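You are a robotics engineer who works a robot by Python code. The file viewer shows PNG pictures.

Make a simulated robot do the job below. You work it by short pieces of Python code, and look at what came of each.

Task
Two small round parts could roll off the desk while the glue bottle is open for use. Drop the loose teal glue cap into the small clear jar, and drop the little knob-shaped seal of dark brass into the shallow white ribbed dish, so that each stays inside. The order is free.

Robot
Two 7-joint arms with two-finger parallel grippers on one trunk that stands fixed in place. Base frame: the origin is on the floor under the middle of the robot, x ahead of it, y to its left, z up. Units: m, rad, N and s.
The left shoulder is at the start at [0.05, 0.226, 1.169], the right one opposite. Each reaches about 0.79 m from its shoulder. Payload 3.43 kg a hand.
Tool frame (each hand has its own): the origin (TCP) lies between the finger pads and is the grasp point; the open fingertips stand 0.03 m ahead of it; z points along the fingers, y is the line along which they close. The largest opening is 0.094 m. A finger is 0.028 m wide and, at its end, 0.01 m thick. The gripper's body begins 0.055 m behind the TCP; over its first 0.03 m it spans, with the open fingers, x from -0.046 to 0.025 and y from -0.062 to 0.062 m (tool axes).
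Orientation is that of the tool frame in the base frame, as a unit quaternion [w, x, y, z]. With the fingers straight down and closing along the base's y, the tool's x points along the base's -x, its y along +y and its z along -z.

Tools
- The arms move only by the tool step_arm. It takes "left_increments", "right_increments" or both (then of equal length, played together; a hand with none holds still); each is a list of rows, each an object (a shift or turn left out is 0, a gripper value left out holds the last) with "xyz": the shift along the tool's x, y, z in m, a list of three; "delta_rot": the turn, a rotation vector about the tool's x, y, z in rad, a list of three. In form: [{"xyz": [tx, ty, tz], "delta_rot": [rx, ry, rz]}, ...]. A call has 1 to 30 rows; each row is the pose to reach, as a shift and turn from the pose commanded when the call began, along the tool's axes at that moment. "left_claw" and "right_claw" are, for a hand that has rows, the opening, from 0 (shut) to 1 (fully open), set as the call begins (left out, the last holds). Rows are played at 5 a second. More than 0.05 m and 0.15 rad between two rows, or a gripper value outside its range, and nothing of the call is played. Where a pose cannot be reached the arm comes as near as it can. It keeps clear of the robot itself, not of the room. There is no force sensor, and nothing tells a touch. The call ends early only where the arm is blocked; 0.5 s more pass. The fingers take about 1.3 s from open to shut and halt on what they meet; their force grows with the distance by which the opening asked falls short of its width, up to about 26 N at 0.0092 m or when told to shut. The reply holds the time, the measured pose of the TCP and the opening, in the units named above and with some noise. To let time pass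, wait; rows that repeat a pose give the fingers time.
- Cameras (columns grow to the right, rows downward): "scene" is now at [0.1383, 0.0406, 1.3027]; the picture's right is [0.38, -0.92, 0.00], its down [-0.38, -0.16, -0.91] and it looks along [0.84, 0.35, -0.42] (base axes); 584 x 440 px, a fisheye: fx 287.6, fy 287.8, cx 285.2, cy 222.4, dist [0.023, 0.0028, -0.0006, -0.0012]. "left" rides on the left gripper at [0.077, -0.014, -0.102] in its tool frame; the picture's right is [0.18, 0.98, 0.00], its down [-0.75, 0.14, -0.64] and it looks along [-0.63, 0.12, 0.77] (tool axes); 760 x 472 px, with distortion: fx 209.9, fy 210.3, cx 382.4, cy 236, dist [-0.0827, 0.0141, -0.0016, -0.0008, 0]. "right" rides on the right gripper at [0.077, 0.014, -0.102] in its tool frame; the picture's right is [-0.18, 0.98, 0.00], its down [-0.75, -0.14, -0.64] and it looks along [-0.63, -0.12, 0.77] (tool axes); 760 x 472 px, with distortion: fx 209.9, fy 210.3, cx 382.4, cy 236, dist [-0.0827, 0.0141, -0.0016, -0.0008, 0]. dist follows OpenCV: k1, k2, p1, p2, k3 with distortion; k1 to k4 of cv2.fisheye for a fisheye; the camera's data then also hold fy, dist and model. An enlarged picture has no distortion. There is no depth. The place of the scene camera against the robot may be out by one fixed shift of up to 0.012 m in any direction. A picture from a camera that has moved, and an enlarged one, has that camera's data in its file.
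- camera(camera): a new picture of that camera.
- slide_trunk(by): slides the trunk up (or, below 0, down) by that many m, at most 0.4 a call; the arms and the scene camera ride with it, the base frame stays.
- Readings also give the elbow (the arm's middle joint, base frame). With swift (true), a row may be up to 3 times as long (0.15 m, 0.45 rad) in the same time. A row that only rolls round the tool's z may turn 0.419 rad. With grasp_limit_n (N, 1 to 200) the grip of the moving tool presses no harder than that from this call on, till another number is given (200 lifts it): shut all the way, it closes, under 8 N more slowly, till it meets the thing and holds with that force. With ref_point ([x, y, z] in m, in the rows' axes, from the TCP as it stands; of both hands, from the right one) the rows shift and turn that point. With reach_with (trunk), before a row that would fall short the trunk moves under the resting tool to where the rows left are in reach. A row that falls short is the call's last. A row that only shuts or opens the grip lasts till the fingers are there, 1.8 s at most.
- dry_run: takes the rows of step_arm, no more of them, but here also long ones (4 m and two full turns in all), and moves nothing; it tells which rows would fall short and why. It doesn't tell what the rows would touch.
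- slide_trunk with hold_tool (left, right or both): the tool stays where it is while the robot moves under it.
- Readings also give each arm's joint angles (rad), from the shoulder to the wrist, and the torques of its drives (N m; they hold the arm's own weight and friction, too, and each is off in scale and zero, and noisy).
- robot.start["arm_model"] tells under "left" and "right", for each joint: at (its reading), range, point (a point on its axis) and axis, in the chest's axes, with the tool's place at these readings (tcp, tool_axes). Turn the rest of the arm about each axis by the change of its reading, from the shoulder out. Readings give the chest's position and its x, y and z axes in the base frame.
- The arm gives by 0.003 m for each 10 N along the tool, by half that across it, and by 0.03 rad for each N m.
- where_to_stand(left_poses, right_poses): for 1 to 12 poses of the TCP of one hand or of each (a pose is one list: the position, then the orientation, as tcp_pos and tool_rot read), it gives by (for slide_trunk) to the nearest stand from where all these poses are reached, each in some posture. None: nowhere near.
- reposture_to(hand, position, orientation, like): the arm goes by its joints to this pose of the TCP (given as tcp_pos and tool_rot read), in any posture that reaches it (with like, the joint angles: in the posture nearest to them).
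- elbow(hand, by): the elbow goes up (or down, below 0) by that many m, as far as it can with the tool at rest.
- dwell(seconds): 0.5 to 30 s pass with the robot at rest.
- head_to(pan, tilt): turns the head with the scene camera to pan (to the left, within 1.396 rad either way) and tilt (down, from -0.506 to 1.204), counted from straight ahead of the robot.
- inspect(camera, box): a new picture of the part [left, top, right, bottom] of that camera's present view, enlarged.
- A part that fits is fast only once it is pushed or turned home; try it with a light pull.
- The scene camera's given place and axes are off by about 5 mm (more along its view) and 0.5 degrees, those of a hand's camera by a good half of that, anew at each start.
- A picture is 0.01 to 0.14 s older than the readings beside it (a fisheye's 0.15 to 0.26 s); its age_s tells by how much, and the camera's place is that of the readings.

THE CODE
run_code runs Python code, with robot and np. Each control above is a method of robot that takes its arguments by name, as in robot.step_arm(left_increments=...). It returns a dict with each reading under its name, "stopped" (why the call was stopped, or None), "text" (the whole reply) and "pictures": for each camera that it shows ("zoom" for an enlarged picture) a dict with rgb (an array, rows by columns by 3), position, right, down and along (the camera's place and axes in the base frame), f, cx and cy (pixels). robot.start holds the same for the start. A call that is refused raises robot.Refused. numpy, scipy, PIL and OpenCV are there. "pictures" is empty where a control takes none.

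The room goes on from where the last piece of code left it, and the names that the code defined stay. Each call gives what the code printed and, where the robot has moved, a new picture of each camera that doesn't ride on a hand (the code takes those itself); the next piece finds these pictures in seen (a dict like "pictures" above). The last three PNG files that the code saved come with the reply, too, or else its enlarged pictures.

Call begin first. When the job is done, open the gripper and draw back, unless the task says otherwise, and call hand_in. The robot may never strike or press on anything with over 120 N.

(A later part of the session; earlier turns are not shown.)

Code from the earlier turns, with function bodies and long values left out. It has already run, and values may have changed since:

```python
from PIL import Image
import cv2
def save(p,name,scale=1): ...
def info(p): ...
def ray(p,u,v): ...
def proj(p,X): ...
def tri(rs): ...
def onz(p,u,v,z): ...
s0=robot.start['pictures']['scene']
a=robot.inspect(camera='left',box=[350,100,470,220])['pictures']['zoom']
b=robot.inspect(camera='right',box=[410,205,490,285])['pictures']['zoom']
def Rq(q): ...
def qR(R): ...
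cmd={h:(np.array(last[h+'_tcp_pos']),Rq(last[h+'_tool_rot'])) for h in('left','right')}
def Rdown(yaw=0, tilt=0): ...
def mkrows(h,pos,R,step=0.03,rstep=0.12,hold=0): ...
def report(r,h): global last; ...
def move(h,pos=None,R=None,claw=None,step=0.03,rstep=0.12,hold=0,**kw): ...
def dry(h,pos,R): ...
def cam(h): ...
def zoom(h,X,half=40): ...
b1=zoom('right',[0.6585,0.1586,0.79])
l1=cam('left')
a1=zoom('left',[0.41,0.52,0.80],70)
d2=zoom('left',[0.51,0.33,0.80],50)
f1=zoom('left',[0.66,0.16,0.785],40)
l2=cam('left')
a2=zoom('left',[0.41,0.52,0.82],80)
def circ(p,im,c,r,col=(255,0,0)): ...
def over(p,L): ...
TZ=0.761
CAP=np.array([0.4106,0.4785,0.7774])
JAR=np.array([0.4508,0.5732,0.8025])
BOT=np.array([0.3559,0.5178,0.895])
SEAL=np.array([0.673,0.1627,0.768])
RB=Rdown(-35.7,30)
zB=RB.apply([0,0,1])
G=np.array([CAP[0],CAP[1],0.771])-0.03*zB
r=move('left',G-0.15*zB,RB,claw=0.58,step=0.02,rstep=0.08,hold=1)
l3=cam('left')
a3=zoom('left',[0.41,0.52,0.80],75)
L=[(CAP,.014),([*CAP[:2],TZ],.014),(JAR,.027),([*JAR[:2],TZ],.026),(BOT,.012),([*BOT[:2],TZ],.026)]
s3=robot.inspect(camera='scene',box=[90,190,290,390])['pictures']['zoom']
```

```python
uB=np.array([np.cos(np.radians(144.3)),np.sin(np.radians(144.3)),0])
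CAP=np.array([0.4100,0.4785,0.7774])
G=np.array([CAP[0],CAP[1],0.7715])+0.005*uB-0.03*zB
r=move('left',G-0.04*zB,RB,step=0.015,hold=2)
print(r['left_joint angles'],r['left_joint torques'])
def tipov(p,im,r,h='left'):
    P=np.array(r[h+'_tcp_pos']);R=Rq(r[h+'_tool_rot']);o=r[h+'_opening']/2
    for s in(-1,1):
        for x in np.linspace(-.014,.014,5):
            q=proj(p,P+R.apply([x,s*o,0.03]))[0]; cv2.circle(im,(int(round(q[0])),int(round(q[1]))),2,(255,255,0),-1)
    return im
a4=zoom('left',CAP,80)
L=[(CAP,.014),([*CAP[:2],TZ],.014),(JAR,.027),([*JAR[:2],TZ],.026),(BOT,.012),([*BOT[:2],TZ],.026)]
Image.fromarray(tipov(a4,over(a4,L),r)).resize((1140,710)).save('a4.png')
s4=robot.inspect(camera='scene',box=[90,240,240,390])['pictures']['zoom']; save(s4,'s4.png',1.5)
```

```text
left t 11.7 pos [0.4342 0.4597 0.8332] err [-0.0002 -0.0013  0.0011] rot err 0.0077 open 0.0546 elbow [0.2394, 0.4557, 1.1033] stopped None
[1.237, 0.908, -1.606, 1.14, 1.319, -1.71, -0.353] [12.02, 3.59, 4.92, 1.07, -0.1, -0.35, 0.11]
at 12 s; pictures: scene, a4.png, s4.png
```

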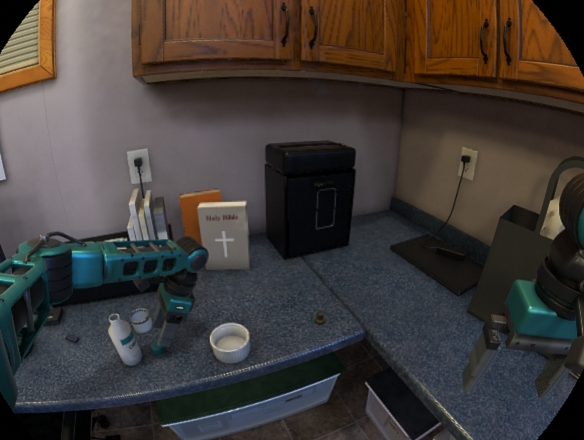

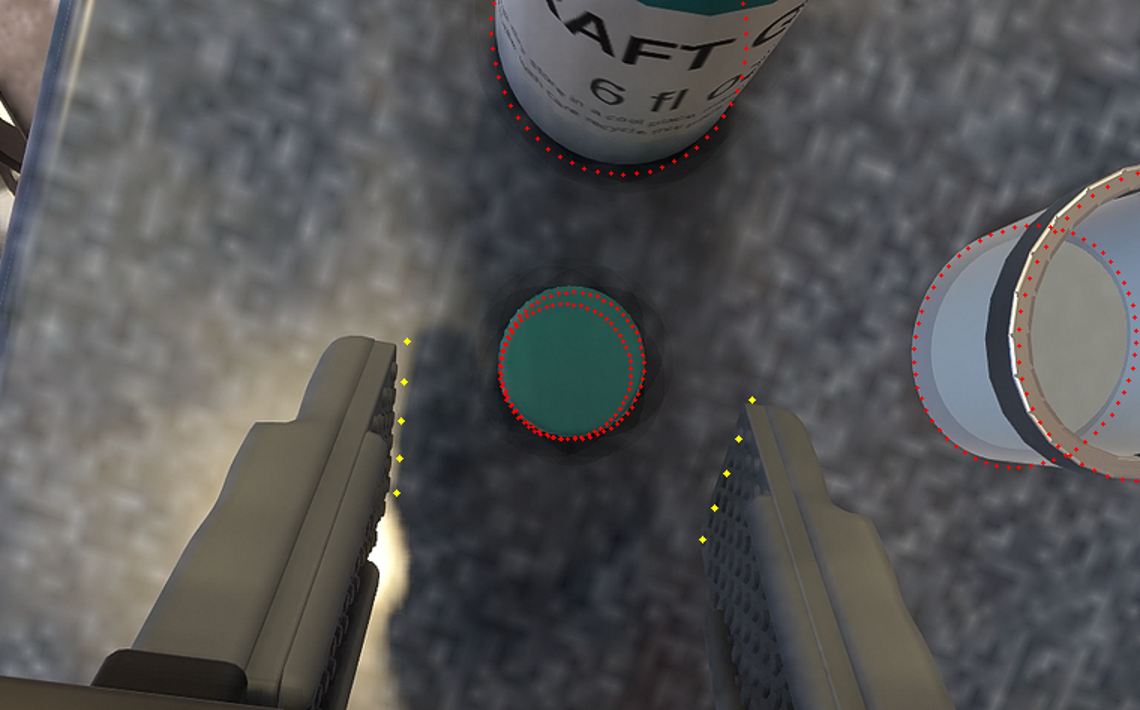

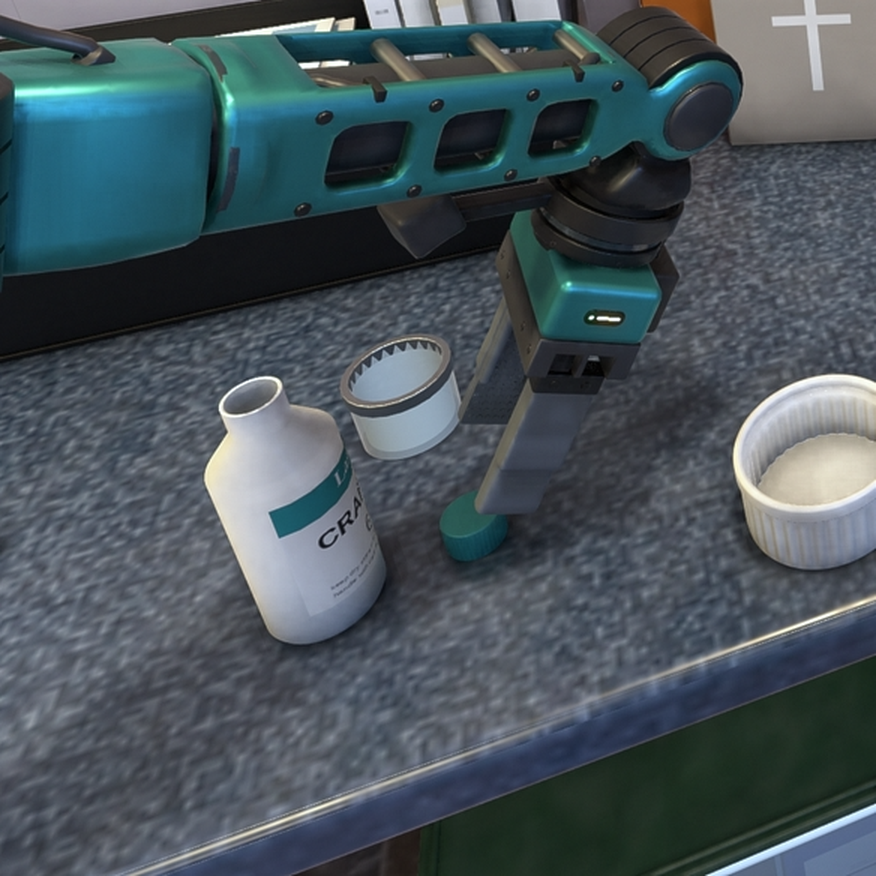

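```python
r=move('left',G-0.012*zB,RB,step=0.01)
r=move('left',G,RB,step=0.004,hold=2)
print(r['left_joint angles'],r['left_joint torques'])
a5=zoom('left',CAP,80)
Image.fromarray(tipov(a5,over(a5,L),r)).resize((1140,710)).save('a5.png')
s5=robot.inspect(camera='scene',box=[100,280,200,380])['pictures']['zoom']; save(s5,'s5.png',1.5)
```

```text
left t 12.7 pos [0.4213 0.4682 0.8084] err [-0.0017 -0.001   0.0005] rot err 0.0054 open 0.0546 elbow [0.2334, 0.4554, 1.0896] stopped None
left t 13.9 pos [0.4167 0.4725 0.7977] err [-0.0014 -0.0002  0.0002] rot err 0.0054 open 0.0546 elbow [0.2321, 0.4561, 1.0899] stopped None
[1.18, 0.922, -1.646, 1.124, 1.323, -1.614, -0.358] [11.53, 4.2, 4.85, 0.73, -0.1, -0.37, 0.08]
at 14 s; pictures: scene, a5.png, s5.png
```

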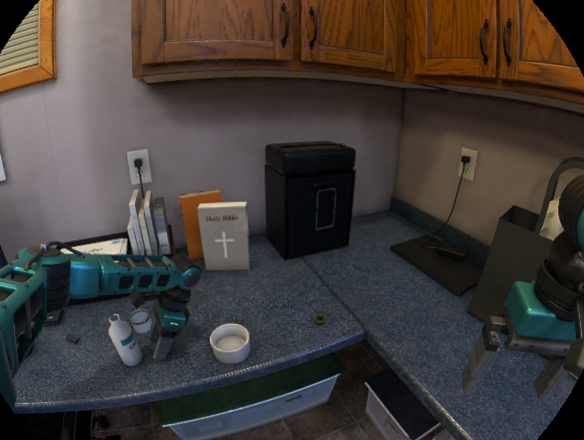

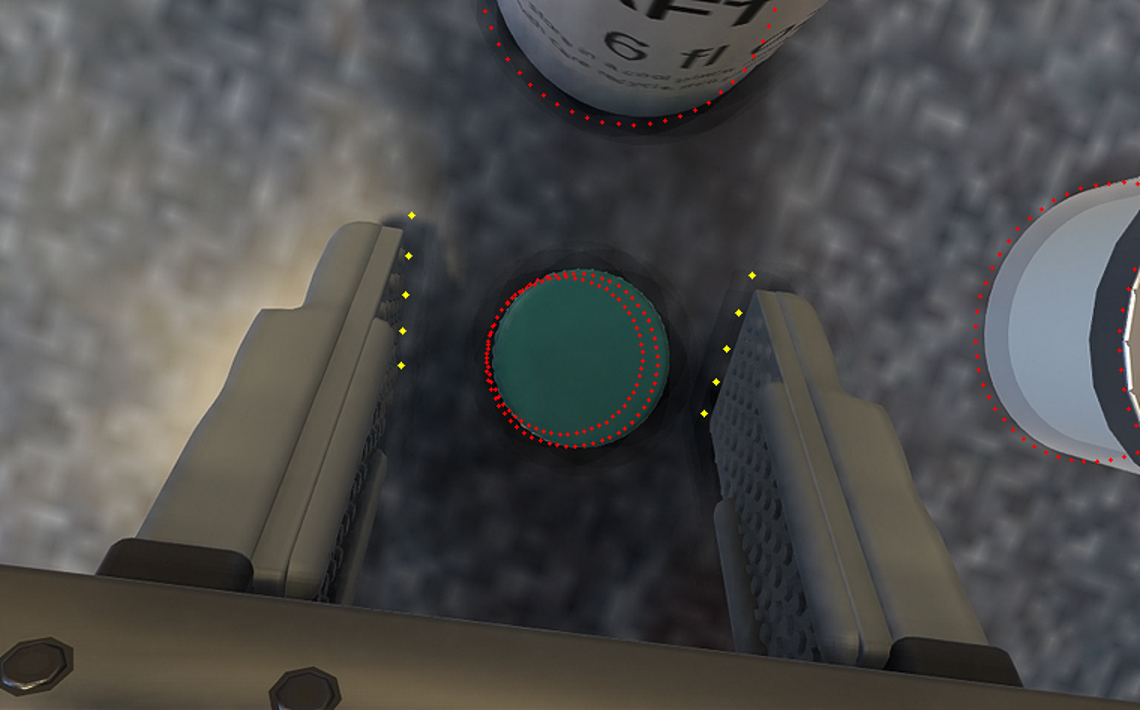

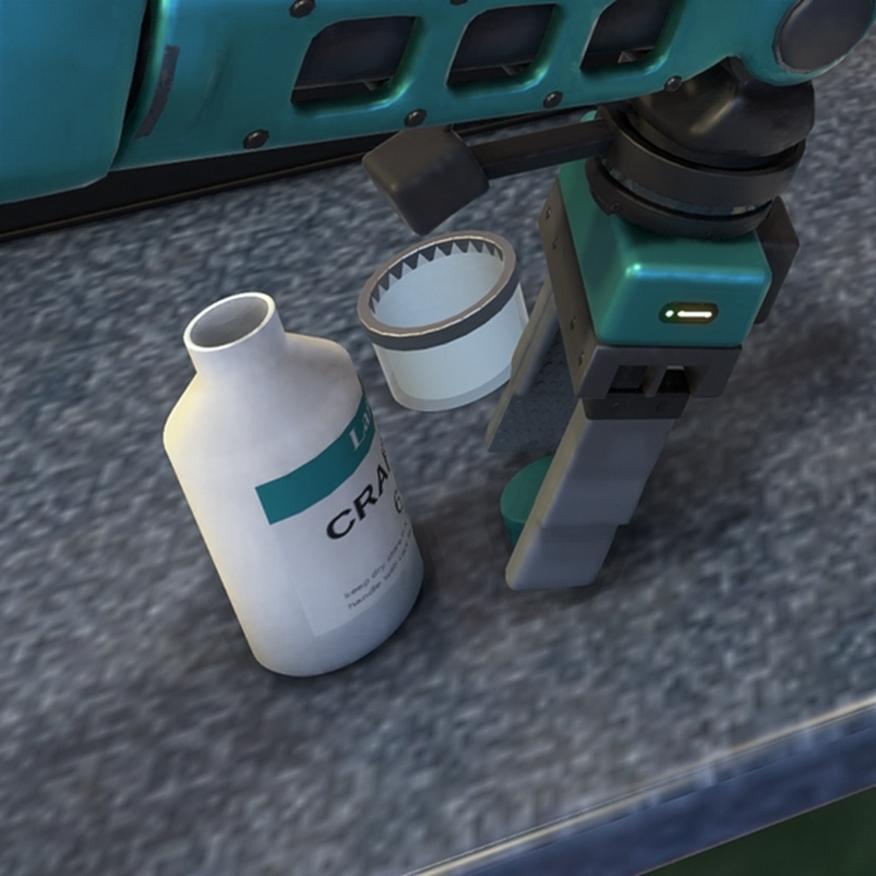

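```python
G2=G+RB.apply([0,0.0015,0])+[0,0,-0.0005]
r=move('left',G2,RB,hold=1)
r=move('left',G2,RB,claw=0.0,hold=7,grasp_limit_n=10)
a6=zoom('left',CAP,60); save(a6,'a6.png')
r=move('left',G2+[0,0,0.02]-0.01*uB,RB,step=0.006,hold=1)
a7=zoom('left',CAP+[0,0,0.02]-0.01*uB,60); save(a7,'a7.png')
s5=robot.inspect(camera='scene',box=[100,280,200,380])['pictures']['zoom']; save(s5,'s5.png',1.5)
```

```text
left t 14.5 pos [0.4171 0.475  0.7982] err [-0.0019  0.0011  0.0012] rot err 0.0085 open 0.0546 elbow [0.2339, 0.4559, 1.0914] stopped None
left t 17.9 pos [0.4196 0.4717 0.7974] err [ 0.0006 -0.0022  0.0004] rot err 0.0085 open 0.0284 elbow [0.2339, 0.4559, 1.0914] stopped None
left t 19.1 pos [0.4284 0.4678 0.8175] err [ 0.0013 -0.0002  0.0005] rot err 0.0102 open 0.0284 elbow [0.2376, 0.4526, 1.0973] stopped None
at 19 s; pictures: scene, a6.png, a7.png, s5.png
```

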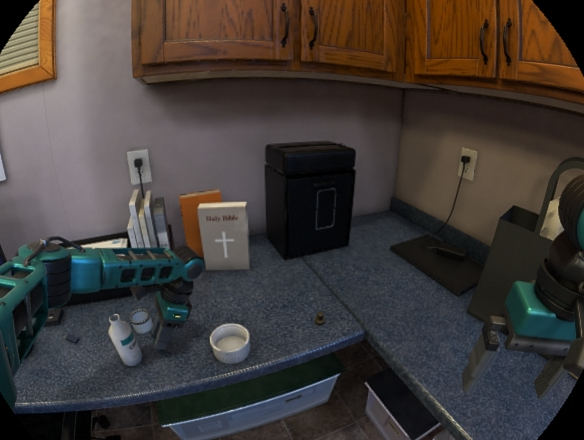

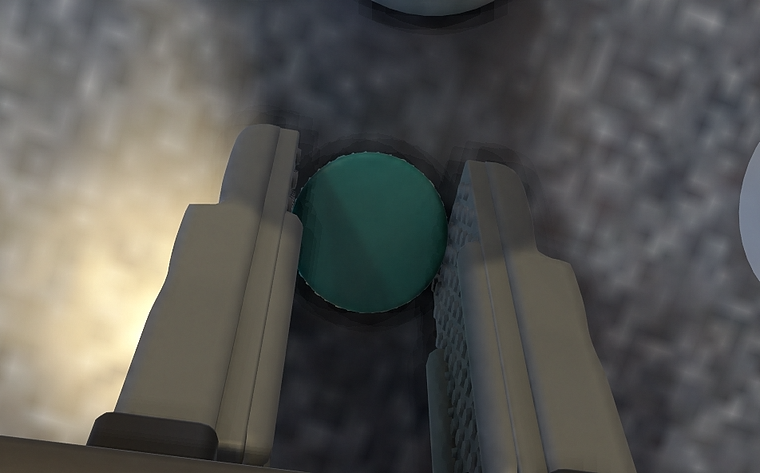

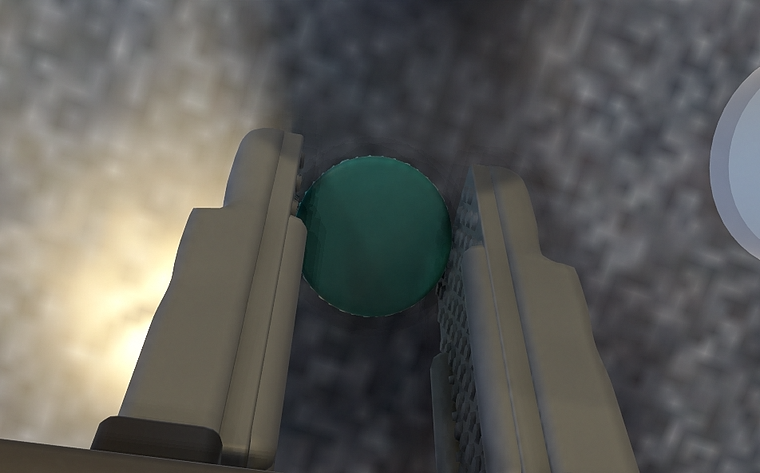

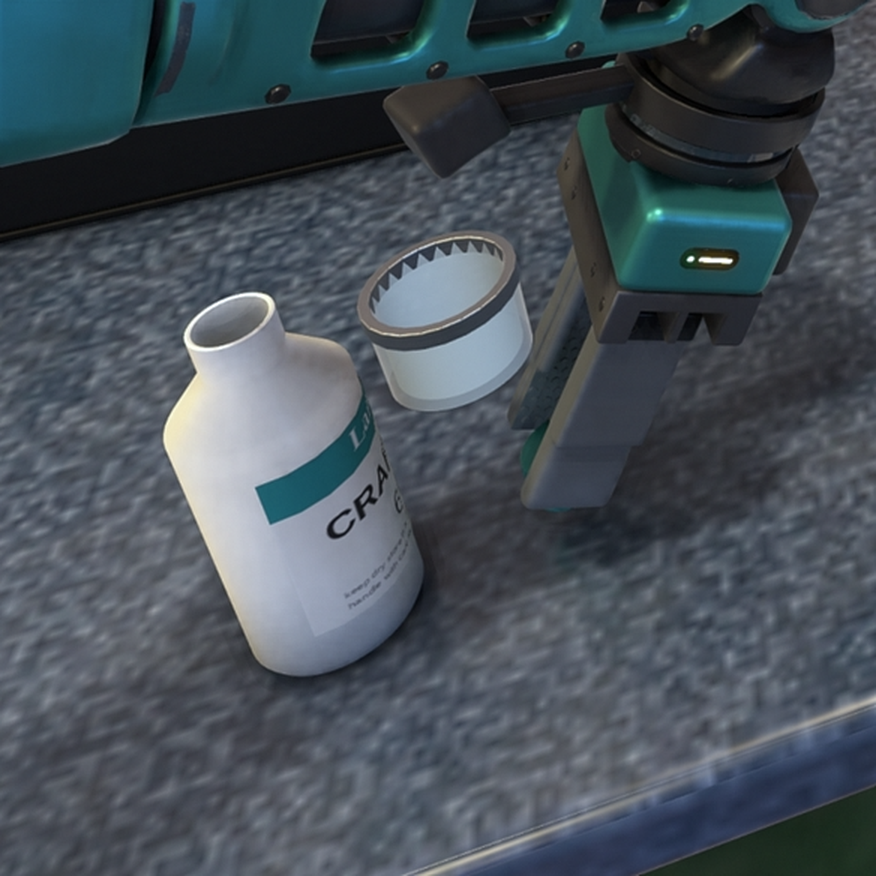

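```python
capc=onz(a6,369,232,0.7774); print('cap at grasp',capc)
off=G2-capc   # TCP relative to cap top centre
print(off)
r=move('left',G2+[0,0,0.08]-0.015*uB,RB,step=0.015)
JAR=np.array([0.4503,0.5736,0.8025])
over_jar=np.array([JAR[0],JAR[1],0.7774+0.08])+off
r=move('left',over_jar-0.02*uB,RB,step=0.015)
r=move('left',over_jar-[0,0,0.015],RB,step=0.008,hold=2)
print(r['left_joint angles'])
a8=zoom('left',JAR,60)
L=[(JAR,.027),([*JAR[:2],TZ],.026),([*JAR[:2],0.7774+0.065],.014)]
Image.fromarray(over(a8,L)).resize((1140,710)).save('a8.png')
s5=robot.inspect(camera='scene',box=[90,260,190,360])['pictures']['zoom']; save(s5,'s5.png',1.5)
```

```text
cap at grasp [0.4077 0.4774 0.7774]
[ 0.01129615 -0.00351729  0.01958076]
left t 20.5 pos [0.4297 0.4648 0.876 ] err [-0.0015 -0.0003 -0.001 ] rot err 0.0068 open 0.0284 elbow [0.2286, 0.4677, 1.1204] stopped None
left t 22.4 pos [0.4785 0.5581 0.8771] err [ 0.0007 -0.0003  0.0001] rot err 0.0054 open 0.0284 elbow [0.2861, 0.4095, 1.1118] stopped None
left t 23.7 pos [0.4615 0.571  0.8619] err [-0.0001  0.0009 -0.0001] rot err 0.0035 open 0.0284 elbow [0.2685, 0.4267, 1.1037] stopped None
[1.288, 0.785, -1.573, 0.548, 1.246, -1.651, -0.827]
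at 24 s; pictures: scene, a8.png, s5.png
```

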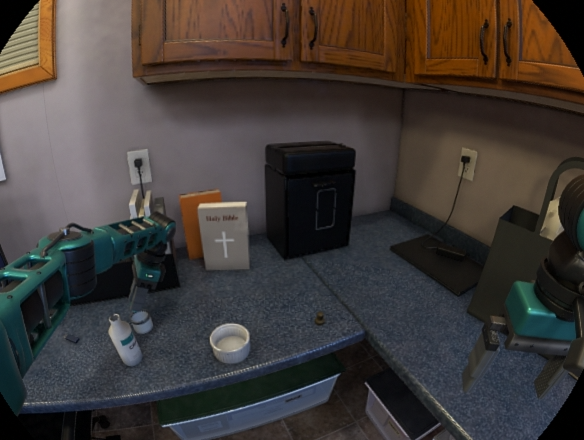

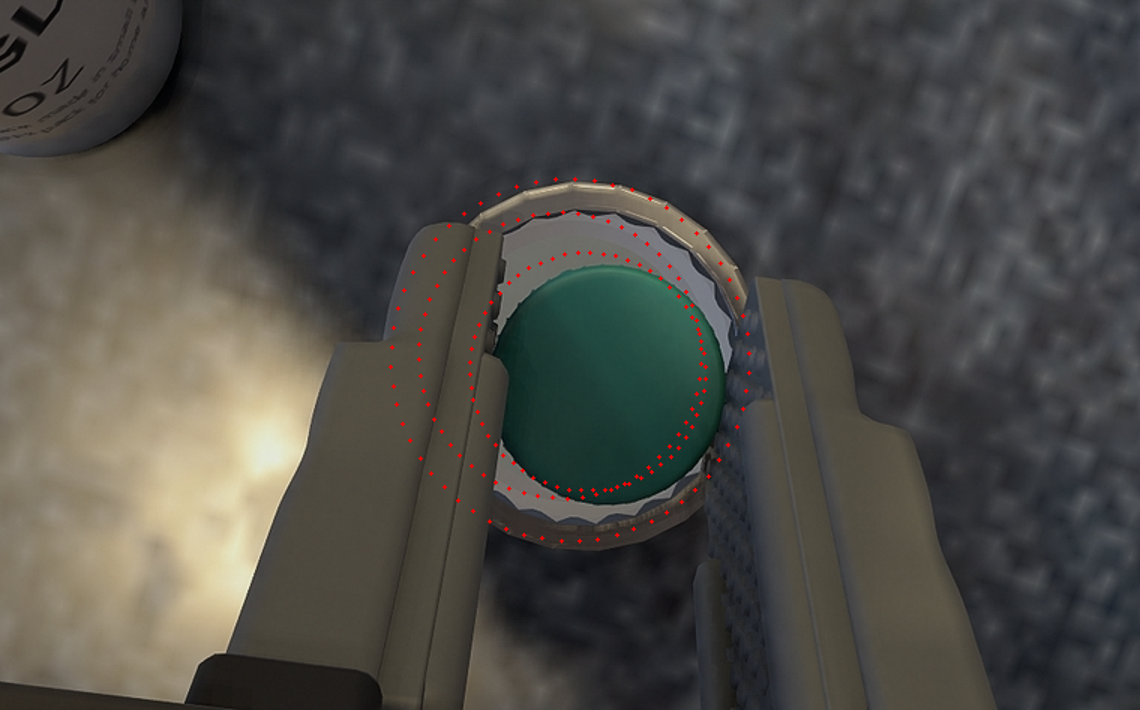

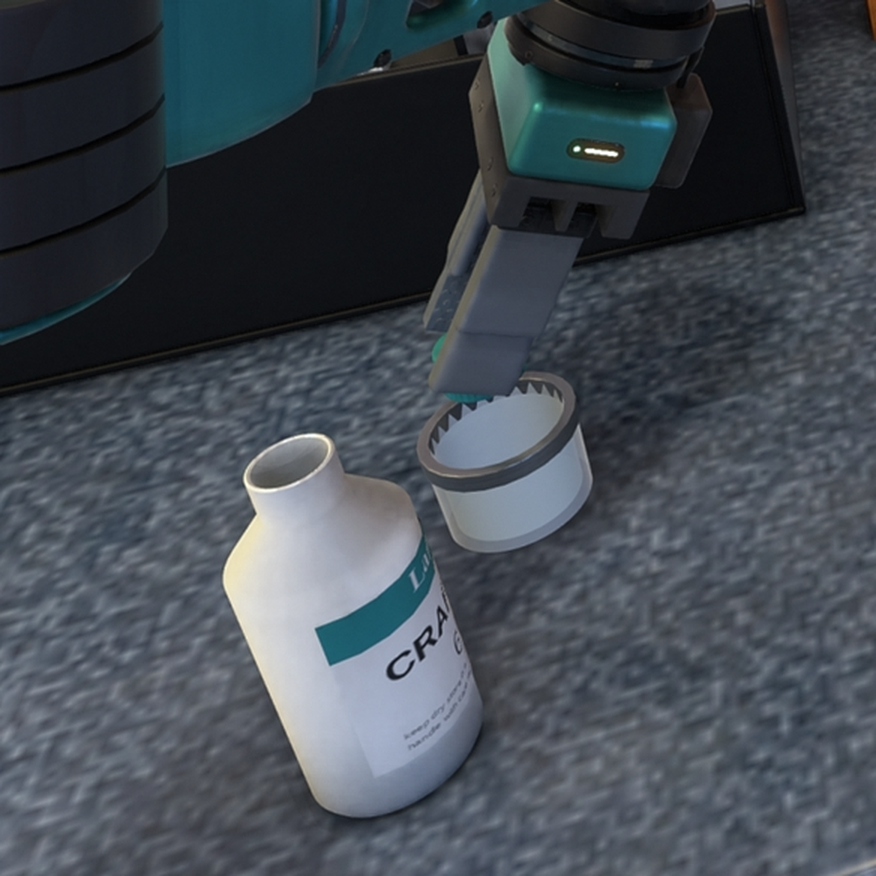

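```python
P=cmd['left'][0]+RB.apply([0,-0.0022,0])+0.0005*uB+[0,0,-0.022]
r=move('left',P,RB,step=0.005,hold=2)
a8=zoom('left',JAR,60)
L=[(JAR,.027),([*JAR[:2],TZ],.026),([*JAR[:2],0.7774+0.043],.014)]
Image.fromarray(over(a8,L)).resize((1140,710)).save('a8.png')
s5=robot.inspect(camera='scene',box=[105,280,175,350])['pictures']['zoom']; save(s5,'s5.png',1.5)
```

```text
left t 25.2 pos [0.4596 0.5682 0.8392] err [-0.0003 -0.0004 -0.0008] rot err 0.0035 open 0.0284 elbow [0.2718, 0.421, 1.0948] stopped None
at 25 s; pictures: scene, a8.png, s5.png
```

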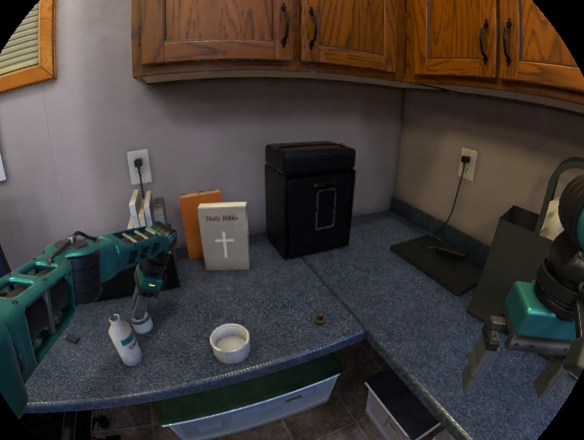

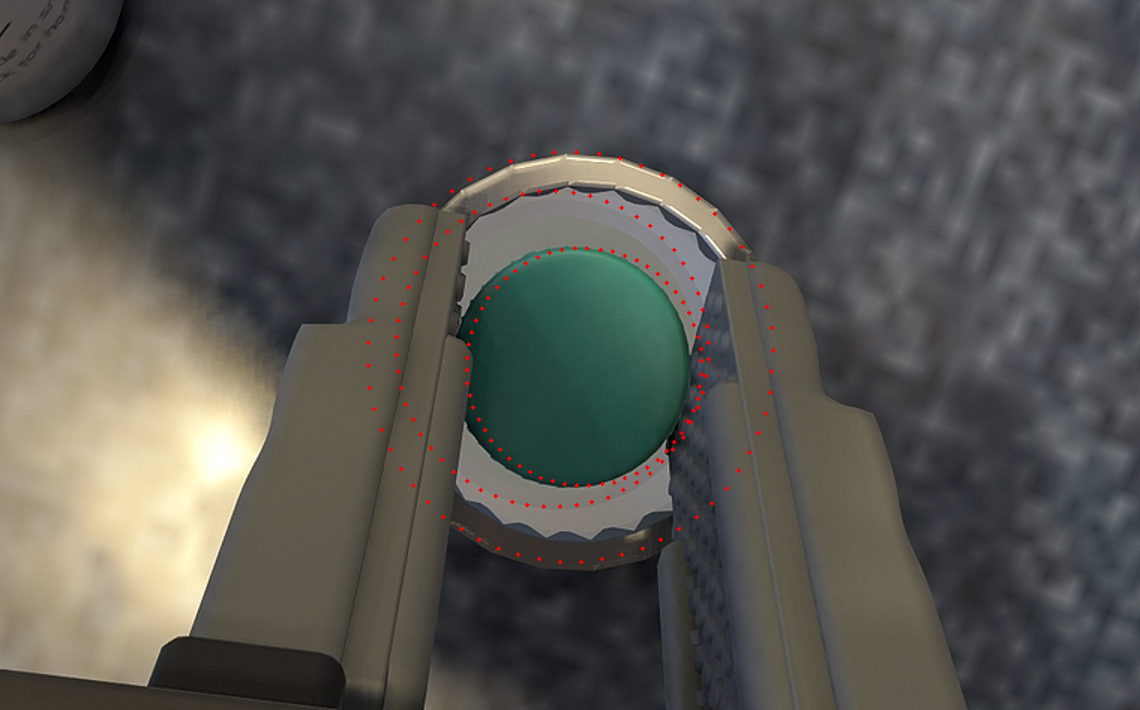

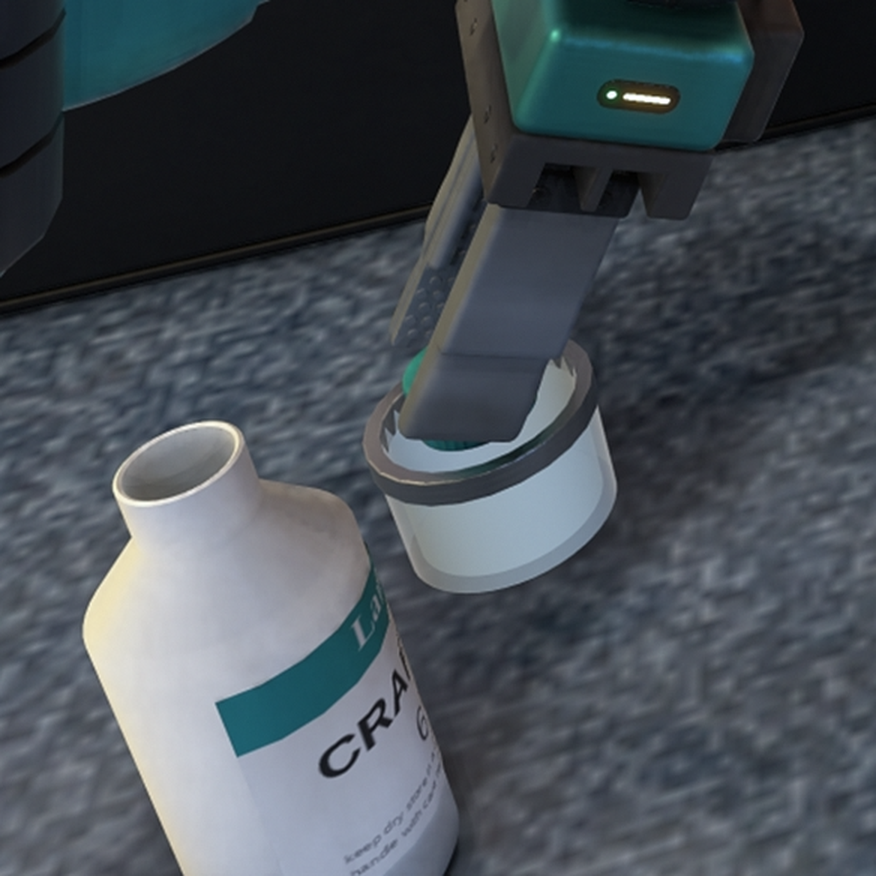

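```python
r=move('left',claw=0.45,hold=5)
a9=zoom('left',JAR,60); save(a9,'a9.png')
r=move('left',cmd['left'][0]+[0,0,0.04]-0.015*uB,RB,step=0.012,hold=1)
s5=robot.inspect(camera='scene',box=[105,280,175,350])['pictures']['zoom']; save(s5,'s5.png',1.2)
```

```text
left t 27.0 pos [0.4597 0.5682 0.8393] err [-0.0002 -0.0004 -0.0007] rot err 0.0035 open 0.0424 elbow [0.2718, 0.421, 1.0948] stopped None
left t 28.4 pos [0.4732 0.5587 0.8791] err [ 0.0011 -0.0011 -0.0009] rot err 0.0035 open 0.0424 elbow [0.2762, 0.4224, 1.1127] stopped None
at 28 s; pictures: scene, a9.png, s5.png
```

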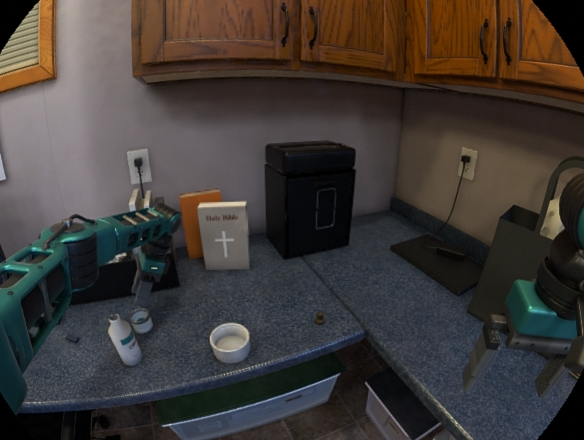

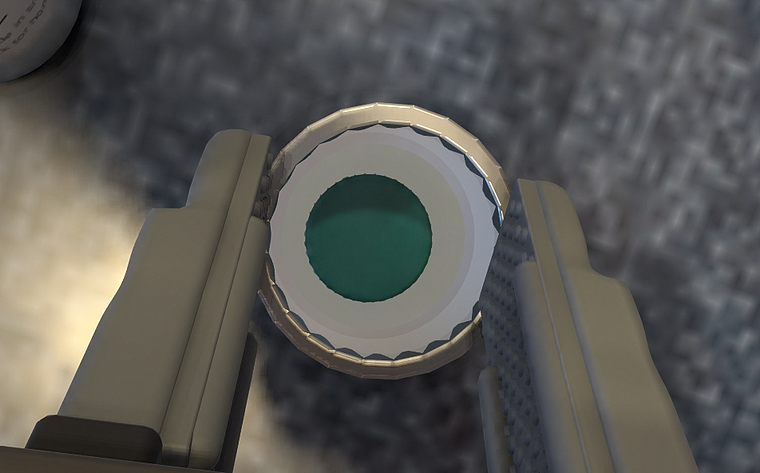

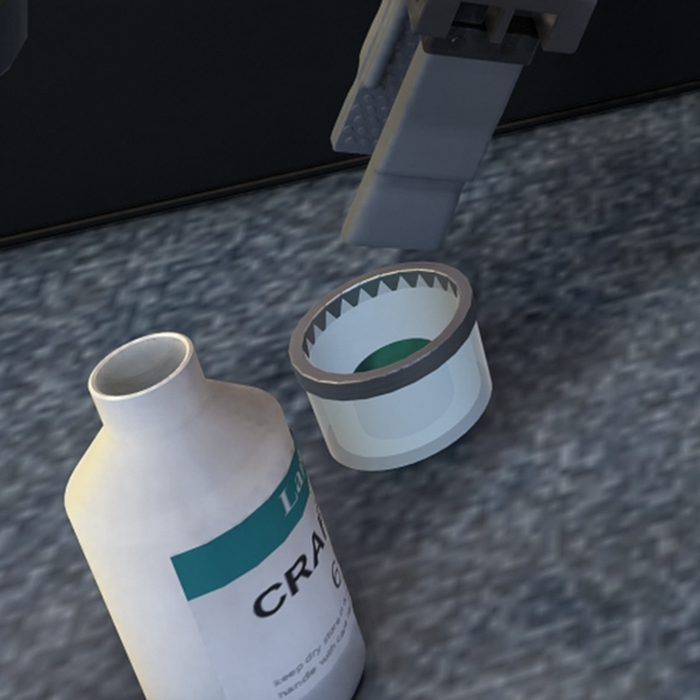

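```python
r=move('left',[0.485,0.50,0.95],RB,step=0.025)
r=move('left',[0.52,0.30,0.95],Rdown(0,0),step=0.025,rstep=0.08,hold=1)
print(r['left_joint angles'])
for t in(-30,-35,-40,-45):
    R=Rdown(-5,t); z=R.apply([0,0,1]); g=np.array([0.673,0.1627,0.775])-0.03*z
    print(t,robot.where_to_stand(left_poses=[list(g)+qR(R),list(g+[0,0,0.06])+qR(R)])['text']); dry('left',g,R)
```

```text
left t 29.6 pos [0.4843 0.5013 0.949 ] err [-0.0007  0.0013 -0.001 ] rot err 0.0068 open 0.0424 elbow [0.2707, 0.4357, 1.1474] stopped None
left t 32.3 pos [0.5193 0.3004 0.9513] err [-0.0007  0.0004  0.0013] rot err 0.0035 open 0.0424 elbow [0.2601, 0.4455, 1.133] stopped None
[1.374, 0.853, -1.367, 1.44, 1.438, -1.607, 0.569]
-30 by: -0.1
every row is in reach
-35 by: -0.1
every row is in reach
-40 by: -0.1
every row is in reach
-45 by: -0.1
every row is in reach
at 32 s; pictures: scene
```

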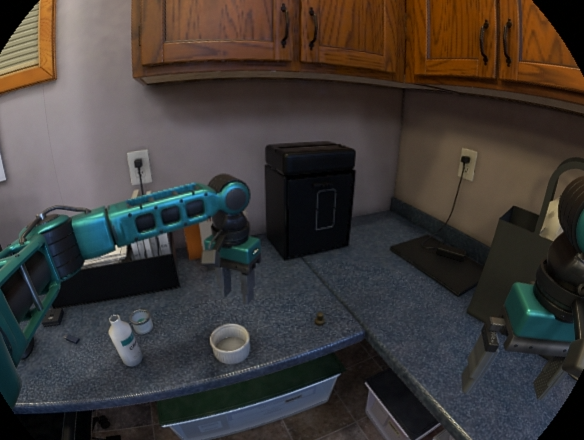

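```python
RS=Rdown(-5,-30); zS=RS.apply([0,0,1])
g=np.array([0.673,0.1627,0.778])-0.03*zS
r=move('left',[0.56,0.165,0.95],Rdown(-5,-8),claw=0.55,step=0.025,rstep=0.08,hold=2)
f2=zoom('left',SEAL,40); save(f2,'f2.png')
r=move('left',g-0.10*zS,RS,step=0.02,rstep=0.06,hold=2)
print(r['left_joint angles'])
f3=zoom('left',SEAL,40); save(f3,'f3.png')
save(cam('left'),'l.png',1.5)
```

```text
left t 34.1 pos [0.5608 0.1659 0.9492] err [ 0.0008  0.0009 -0.0008] rot err 0.0041 open 0.0514 elbow [0.3154, 0.366, 1.1276] stopped None
left t 35.9 pos [0.6073 0.1667 0.8898] err [-0.0009 -0.0017 -0.0008] rot err 0.0055 open 0.0514 elbow [0.3021, 0.3775, 1.0921] stopped None
[1.265, 0.588, -1.47, 1.415, 0.944, -1.098, 0.857]
at 36 s; pictures: scene, f2.png, f3.png, l.png
```

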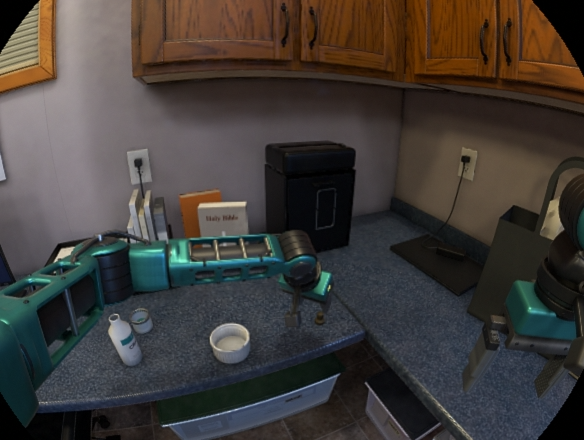

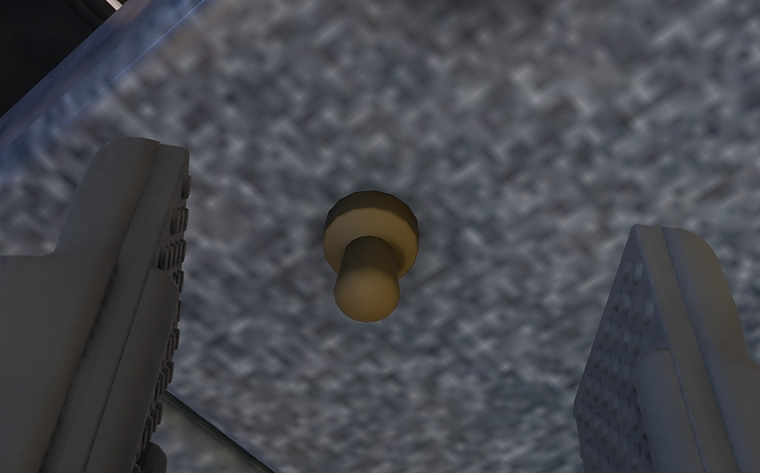

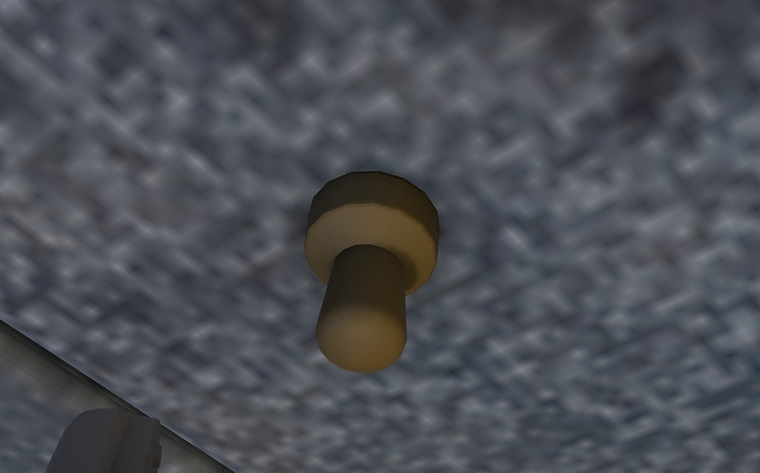

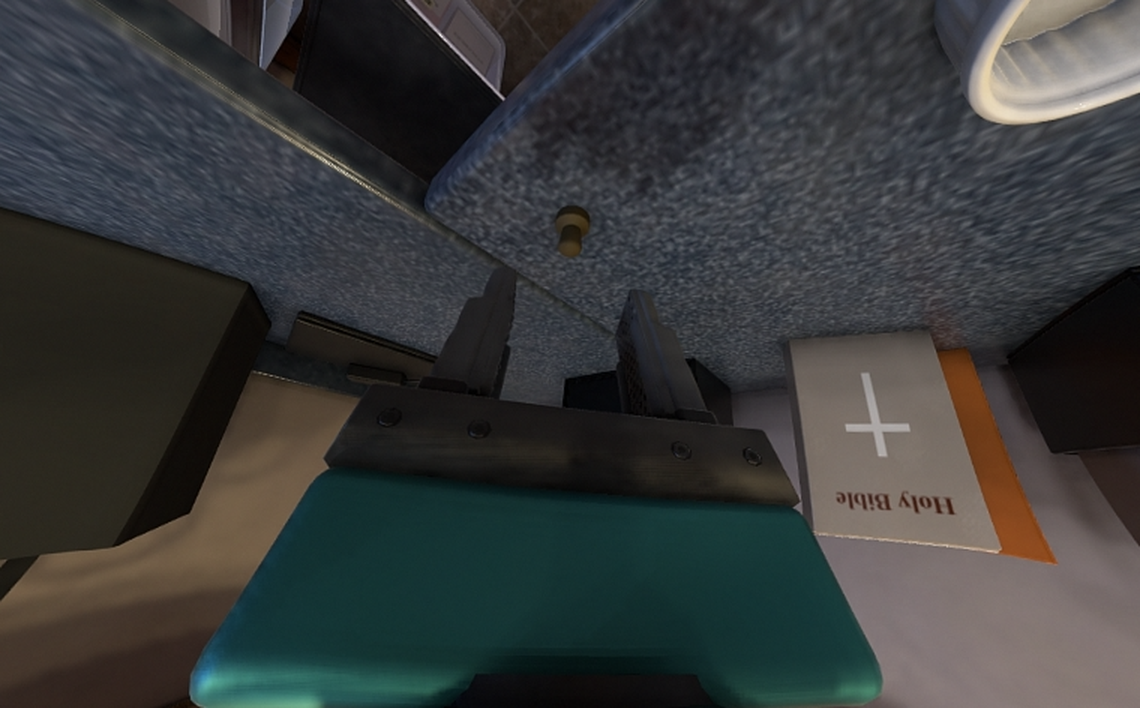

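```python
B=tri([ray(f1,442,256),ray(f2,370.5,246),ray(f3,371,252)]); K=tri([ray(f1,408,283),ray(f2,367,291),ray(f3,361.5,333)])
print(B,K)
sx,sy=(B[0][:2]+K[0][:2])/2
L=[([sx,sy,TZ],.0125),([sx,sy,TZ+.008],.0125),([sx,sy,K[0][2]],.0075)]
Image.fromarray(np.vstack([over(f1,L),over(f2,L),over(f3,L)])).save('o.png')
```

```text
(array([0.6763, 0.1604, 0.7663]), [0.0005, 0.0009, 0.0004]) (array([0.6747, 0.1605, 0.7869]), [0.0003, 0.0007, 0.0008])
at 36 s; pictures: o.png
```

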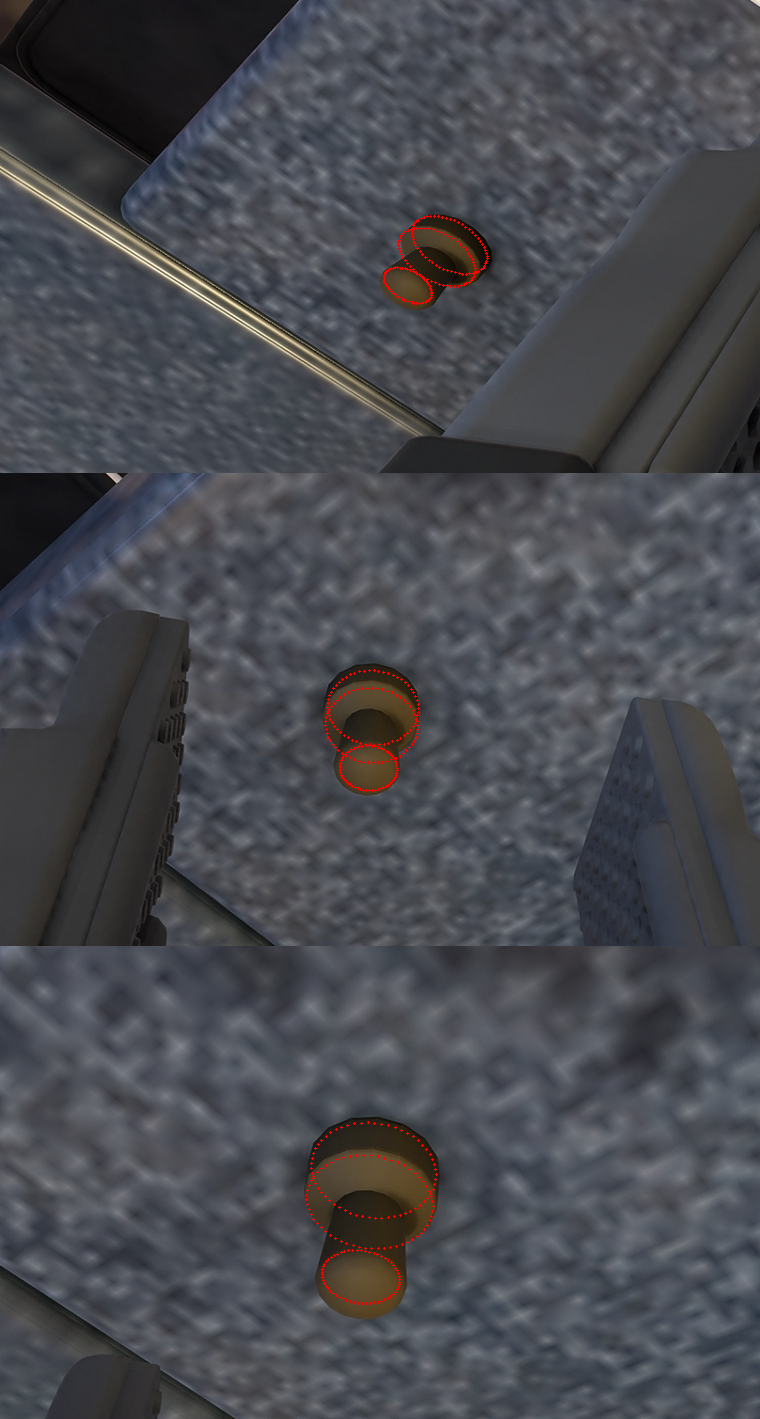

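```python
SEAL=np.array([0.675,0.1605,0.787])
uS=np.array([np.cos(np.radians(-5)),np.sin(np.radians(-5)),0])
GS=np.array([SEAL[0],SEAL[1],0.7795])+0.005*uS-0.03*zS
r=move('left',GS-0.035*zS,RS,step=0.015,hold=1)
f4=zoom('left',SEAL,50); 
L=[([sx,sy,TZ],.0125),([sx,sy,TZ+.008],.0125),([sx,sy,0.787],.008)]
im4=tipov(f4,over(f4,L),r)
r=move('left',GS,RS,step=0.006,hold=2)
print(r['left_joint angles'])
f5=zoom('left',SEAL,50)
Image.fromarray(np.vstack([im4,tipov(f5,over(f5,L),r)])).save('o.png')
s5=robot.inspect(camera='scene',box=[280,270,360,350])['pictures']['zoom']; save(s5,'s5.png',1.2)
```

```text
left t 37.4 pos [0.6455 0.1624 0.8356] err [-0.0021 -0.0005 -0.0002] rot err 0.0057 open 0.0514 elbow [0.315, 0.3326, 1.0646] stopped None
left t 39.1 pos [0.6645 0.161  0.8044] err [-0.0005 -0.0004 -0.0011] rot err 0.0057 open 0.0514 elbow [0.3204, 0.2989, 1.0502] stopped None
[1.159, 0.316, -1.454, 0.855, 0.983, -0.857, 0.613]
at 39 s; pictures: scene, o.png, s5.png
```

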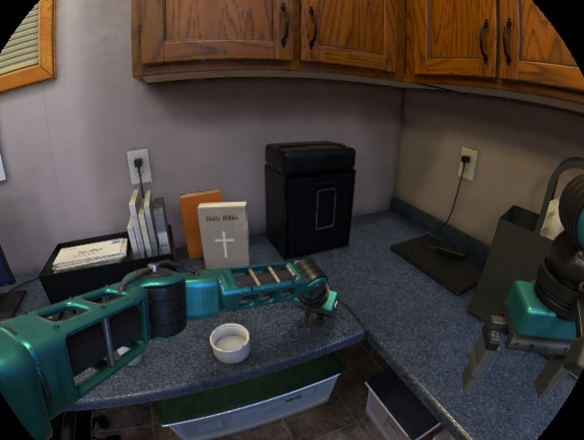

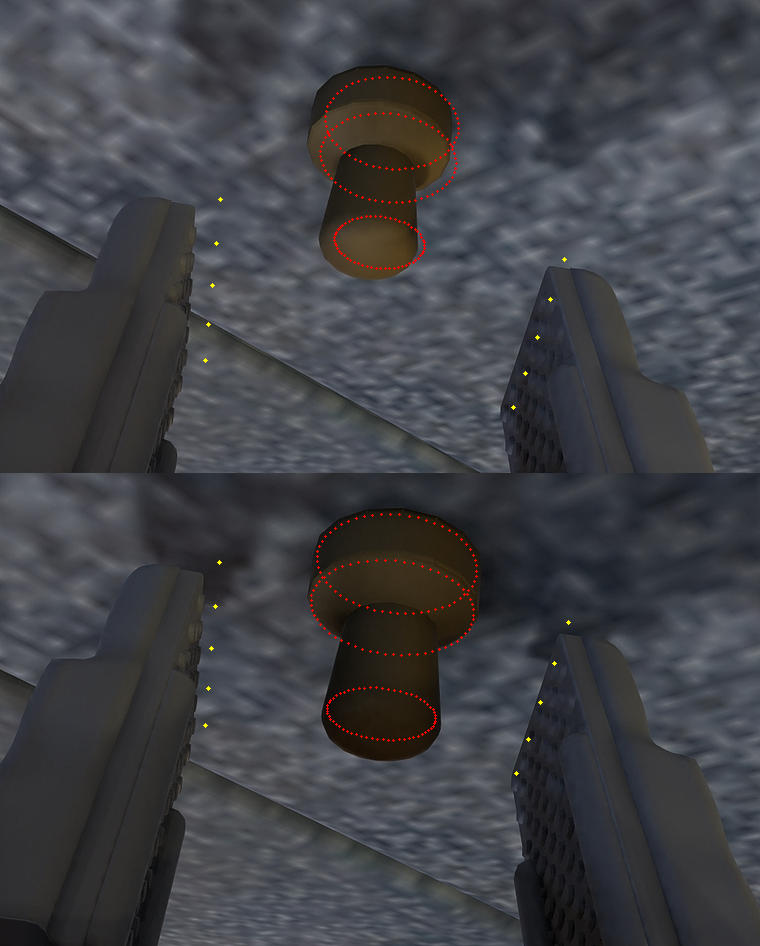

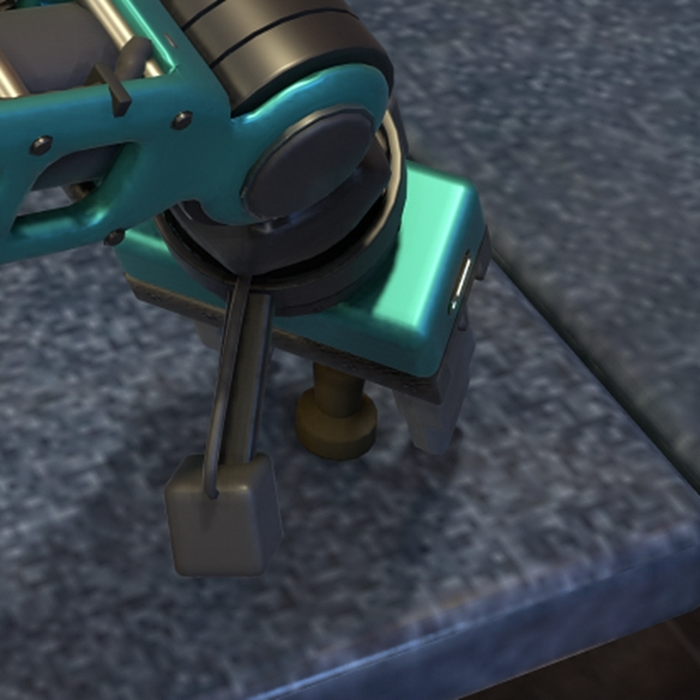

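```python
GS2=GS+RS.apply([0,0.002,0])
r=move('left',GS2,RS,hold=1)
r=move('left',GS2,RS,claw=0.0,hold=7,grasp_limit_n=15)
f6=zoom('left',SEAL,50)
r=move('left',GS2+[0,0,0.025],RS,step=0.006,hold=2)
f7=zoom('left',SEAL+[0,0,0.025],50)
Image.fromarray(np.vstack([f6['rgb'],f7['rgb']])).save('o.png')
s5=robot.inspect(camera='scene',box=[280,270,360,350])['pictures']['zoom']; save(s5,'s5.png',1.2)
```

```text
left t 39.7 pos [0.6653 0.1621 0.8053] err [ 0.0001 -0.0013 -0.0002] rot err 0.0057 open 0.0514 elbow [0.3226, 0.3031, 1.052] stopped None
left t 43.3 pos [0.6648 0.1622 0.8053] err [-0.0004 -0.0012 -0.0002] rot err 0.0055 open 0.0153 elbow [0.3226, 0.3031, 1.052] stopped None
left t 45.5 pos [0.6642 0.1617 0.8298] err [-0.001  -0.0017 -0.0007] rot err 0.0061 open 0.0 elbow [0.3241, 0.3126, 1.0658] stopped None
at 45 s; pictures: scene, o.png, s5.png
```

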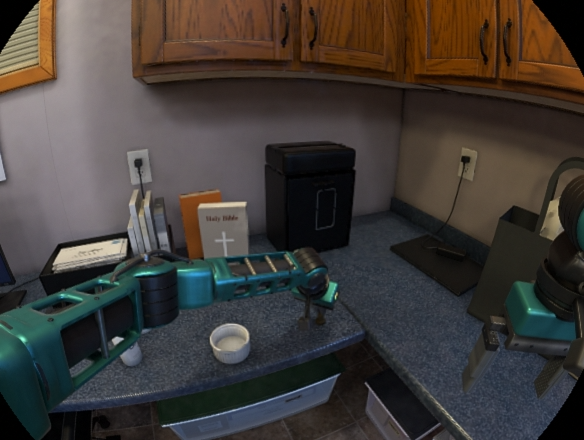

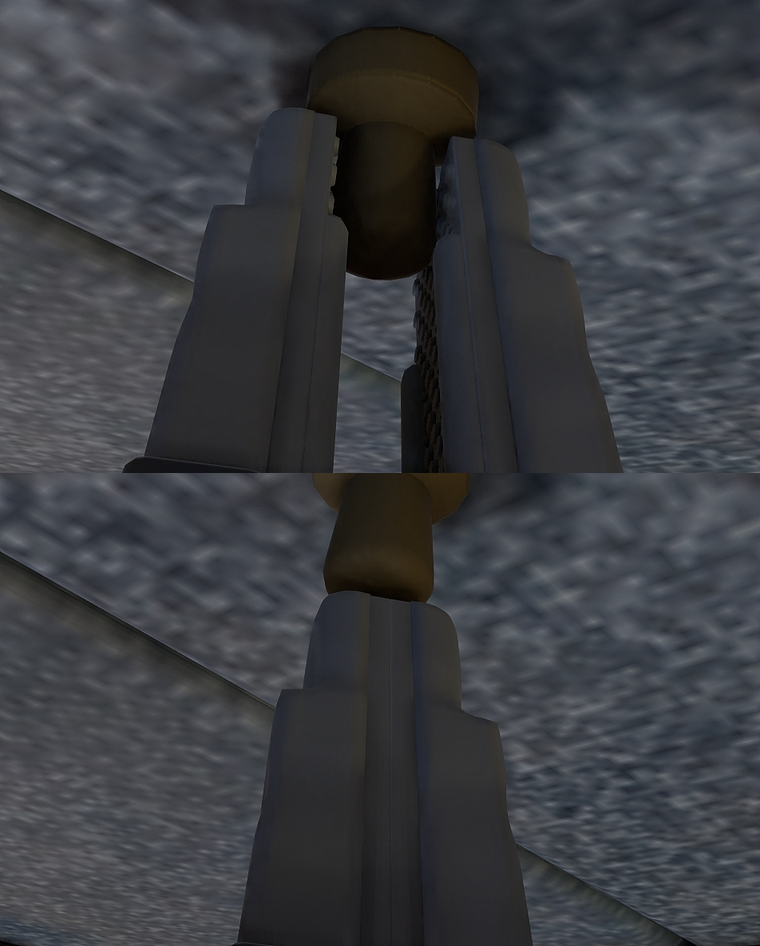

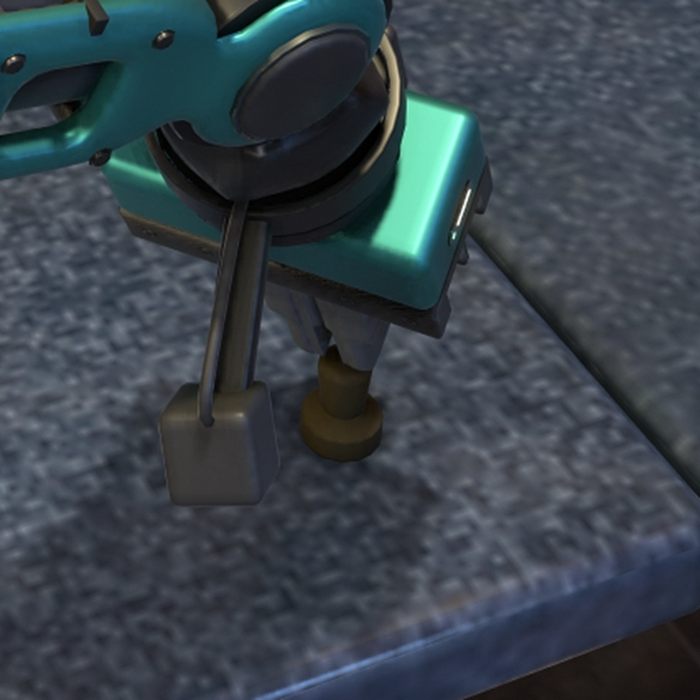

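```python
r=move('left',GS2+[0,0,0.032],RS,step=0.007)
r=move('left',claw=0.55,hold=3)
f8=zoom('left',SEAL,50)
r=move('left',GS2+[0,0,0.025]-0.05*uS,RS,step=0.015,hold=2)
f9=zoom('left',SEAL,40)
L=[([sx,sy,TZ],.0125),([sx,sy,TZ+.008],.0125),([sx,sy,0.787],.0085)]
Image.fromarray(np.vstack([over(f8,L),over(f9,L)])).save('o.png')
# look from the right hand camera too (side view)
pr=zoom('right',SEAL,40); save(pr,'pr.png')
```

```text
left t 46.1 pos [0.6632 0.1636 0.8361] err [-0.002   0.0002 -0.0014] rot err 0.0065 open 0.0 elbow [0.3242, 0.3173, 1.067] stopped None
left t 47.9 pos [0.6632 0.1638 0.8361] err [-0.002   0.0004 -0.0014] rot err 0.007 open 0.0511 elbow [0.3242, 0.3173, 1.067] stopped None
left t 49.2 pos [0.6151 0.1658 0.8299] err [-0.0003 -0.0019 -0.0006] rot err 0.007 open 0.0511 elbow [0.3049, 0.3593, 1.0637] stopped None
at 49 s; pictures: scene, o.png, pr.png
```

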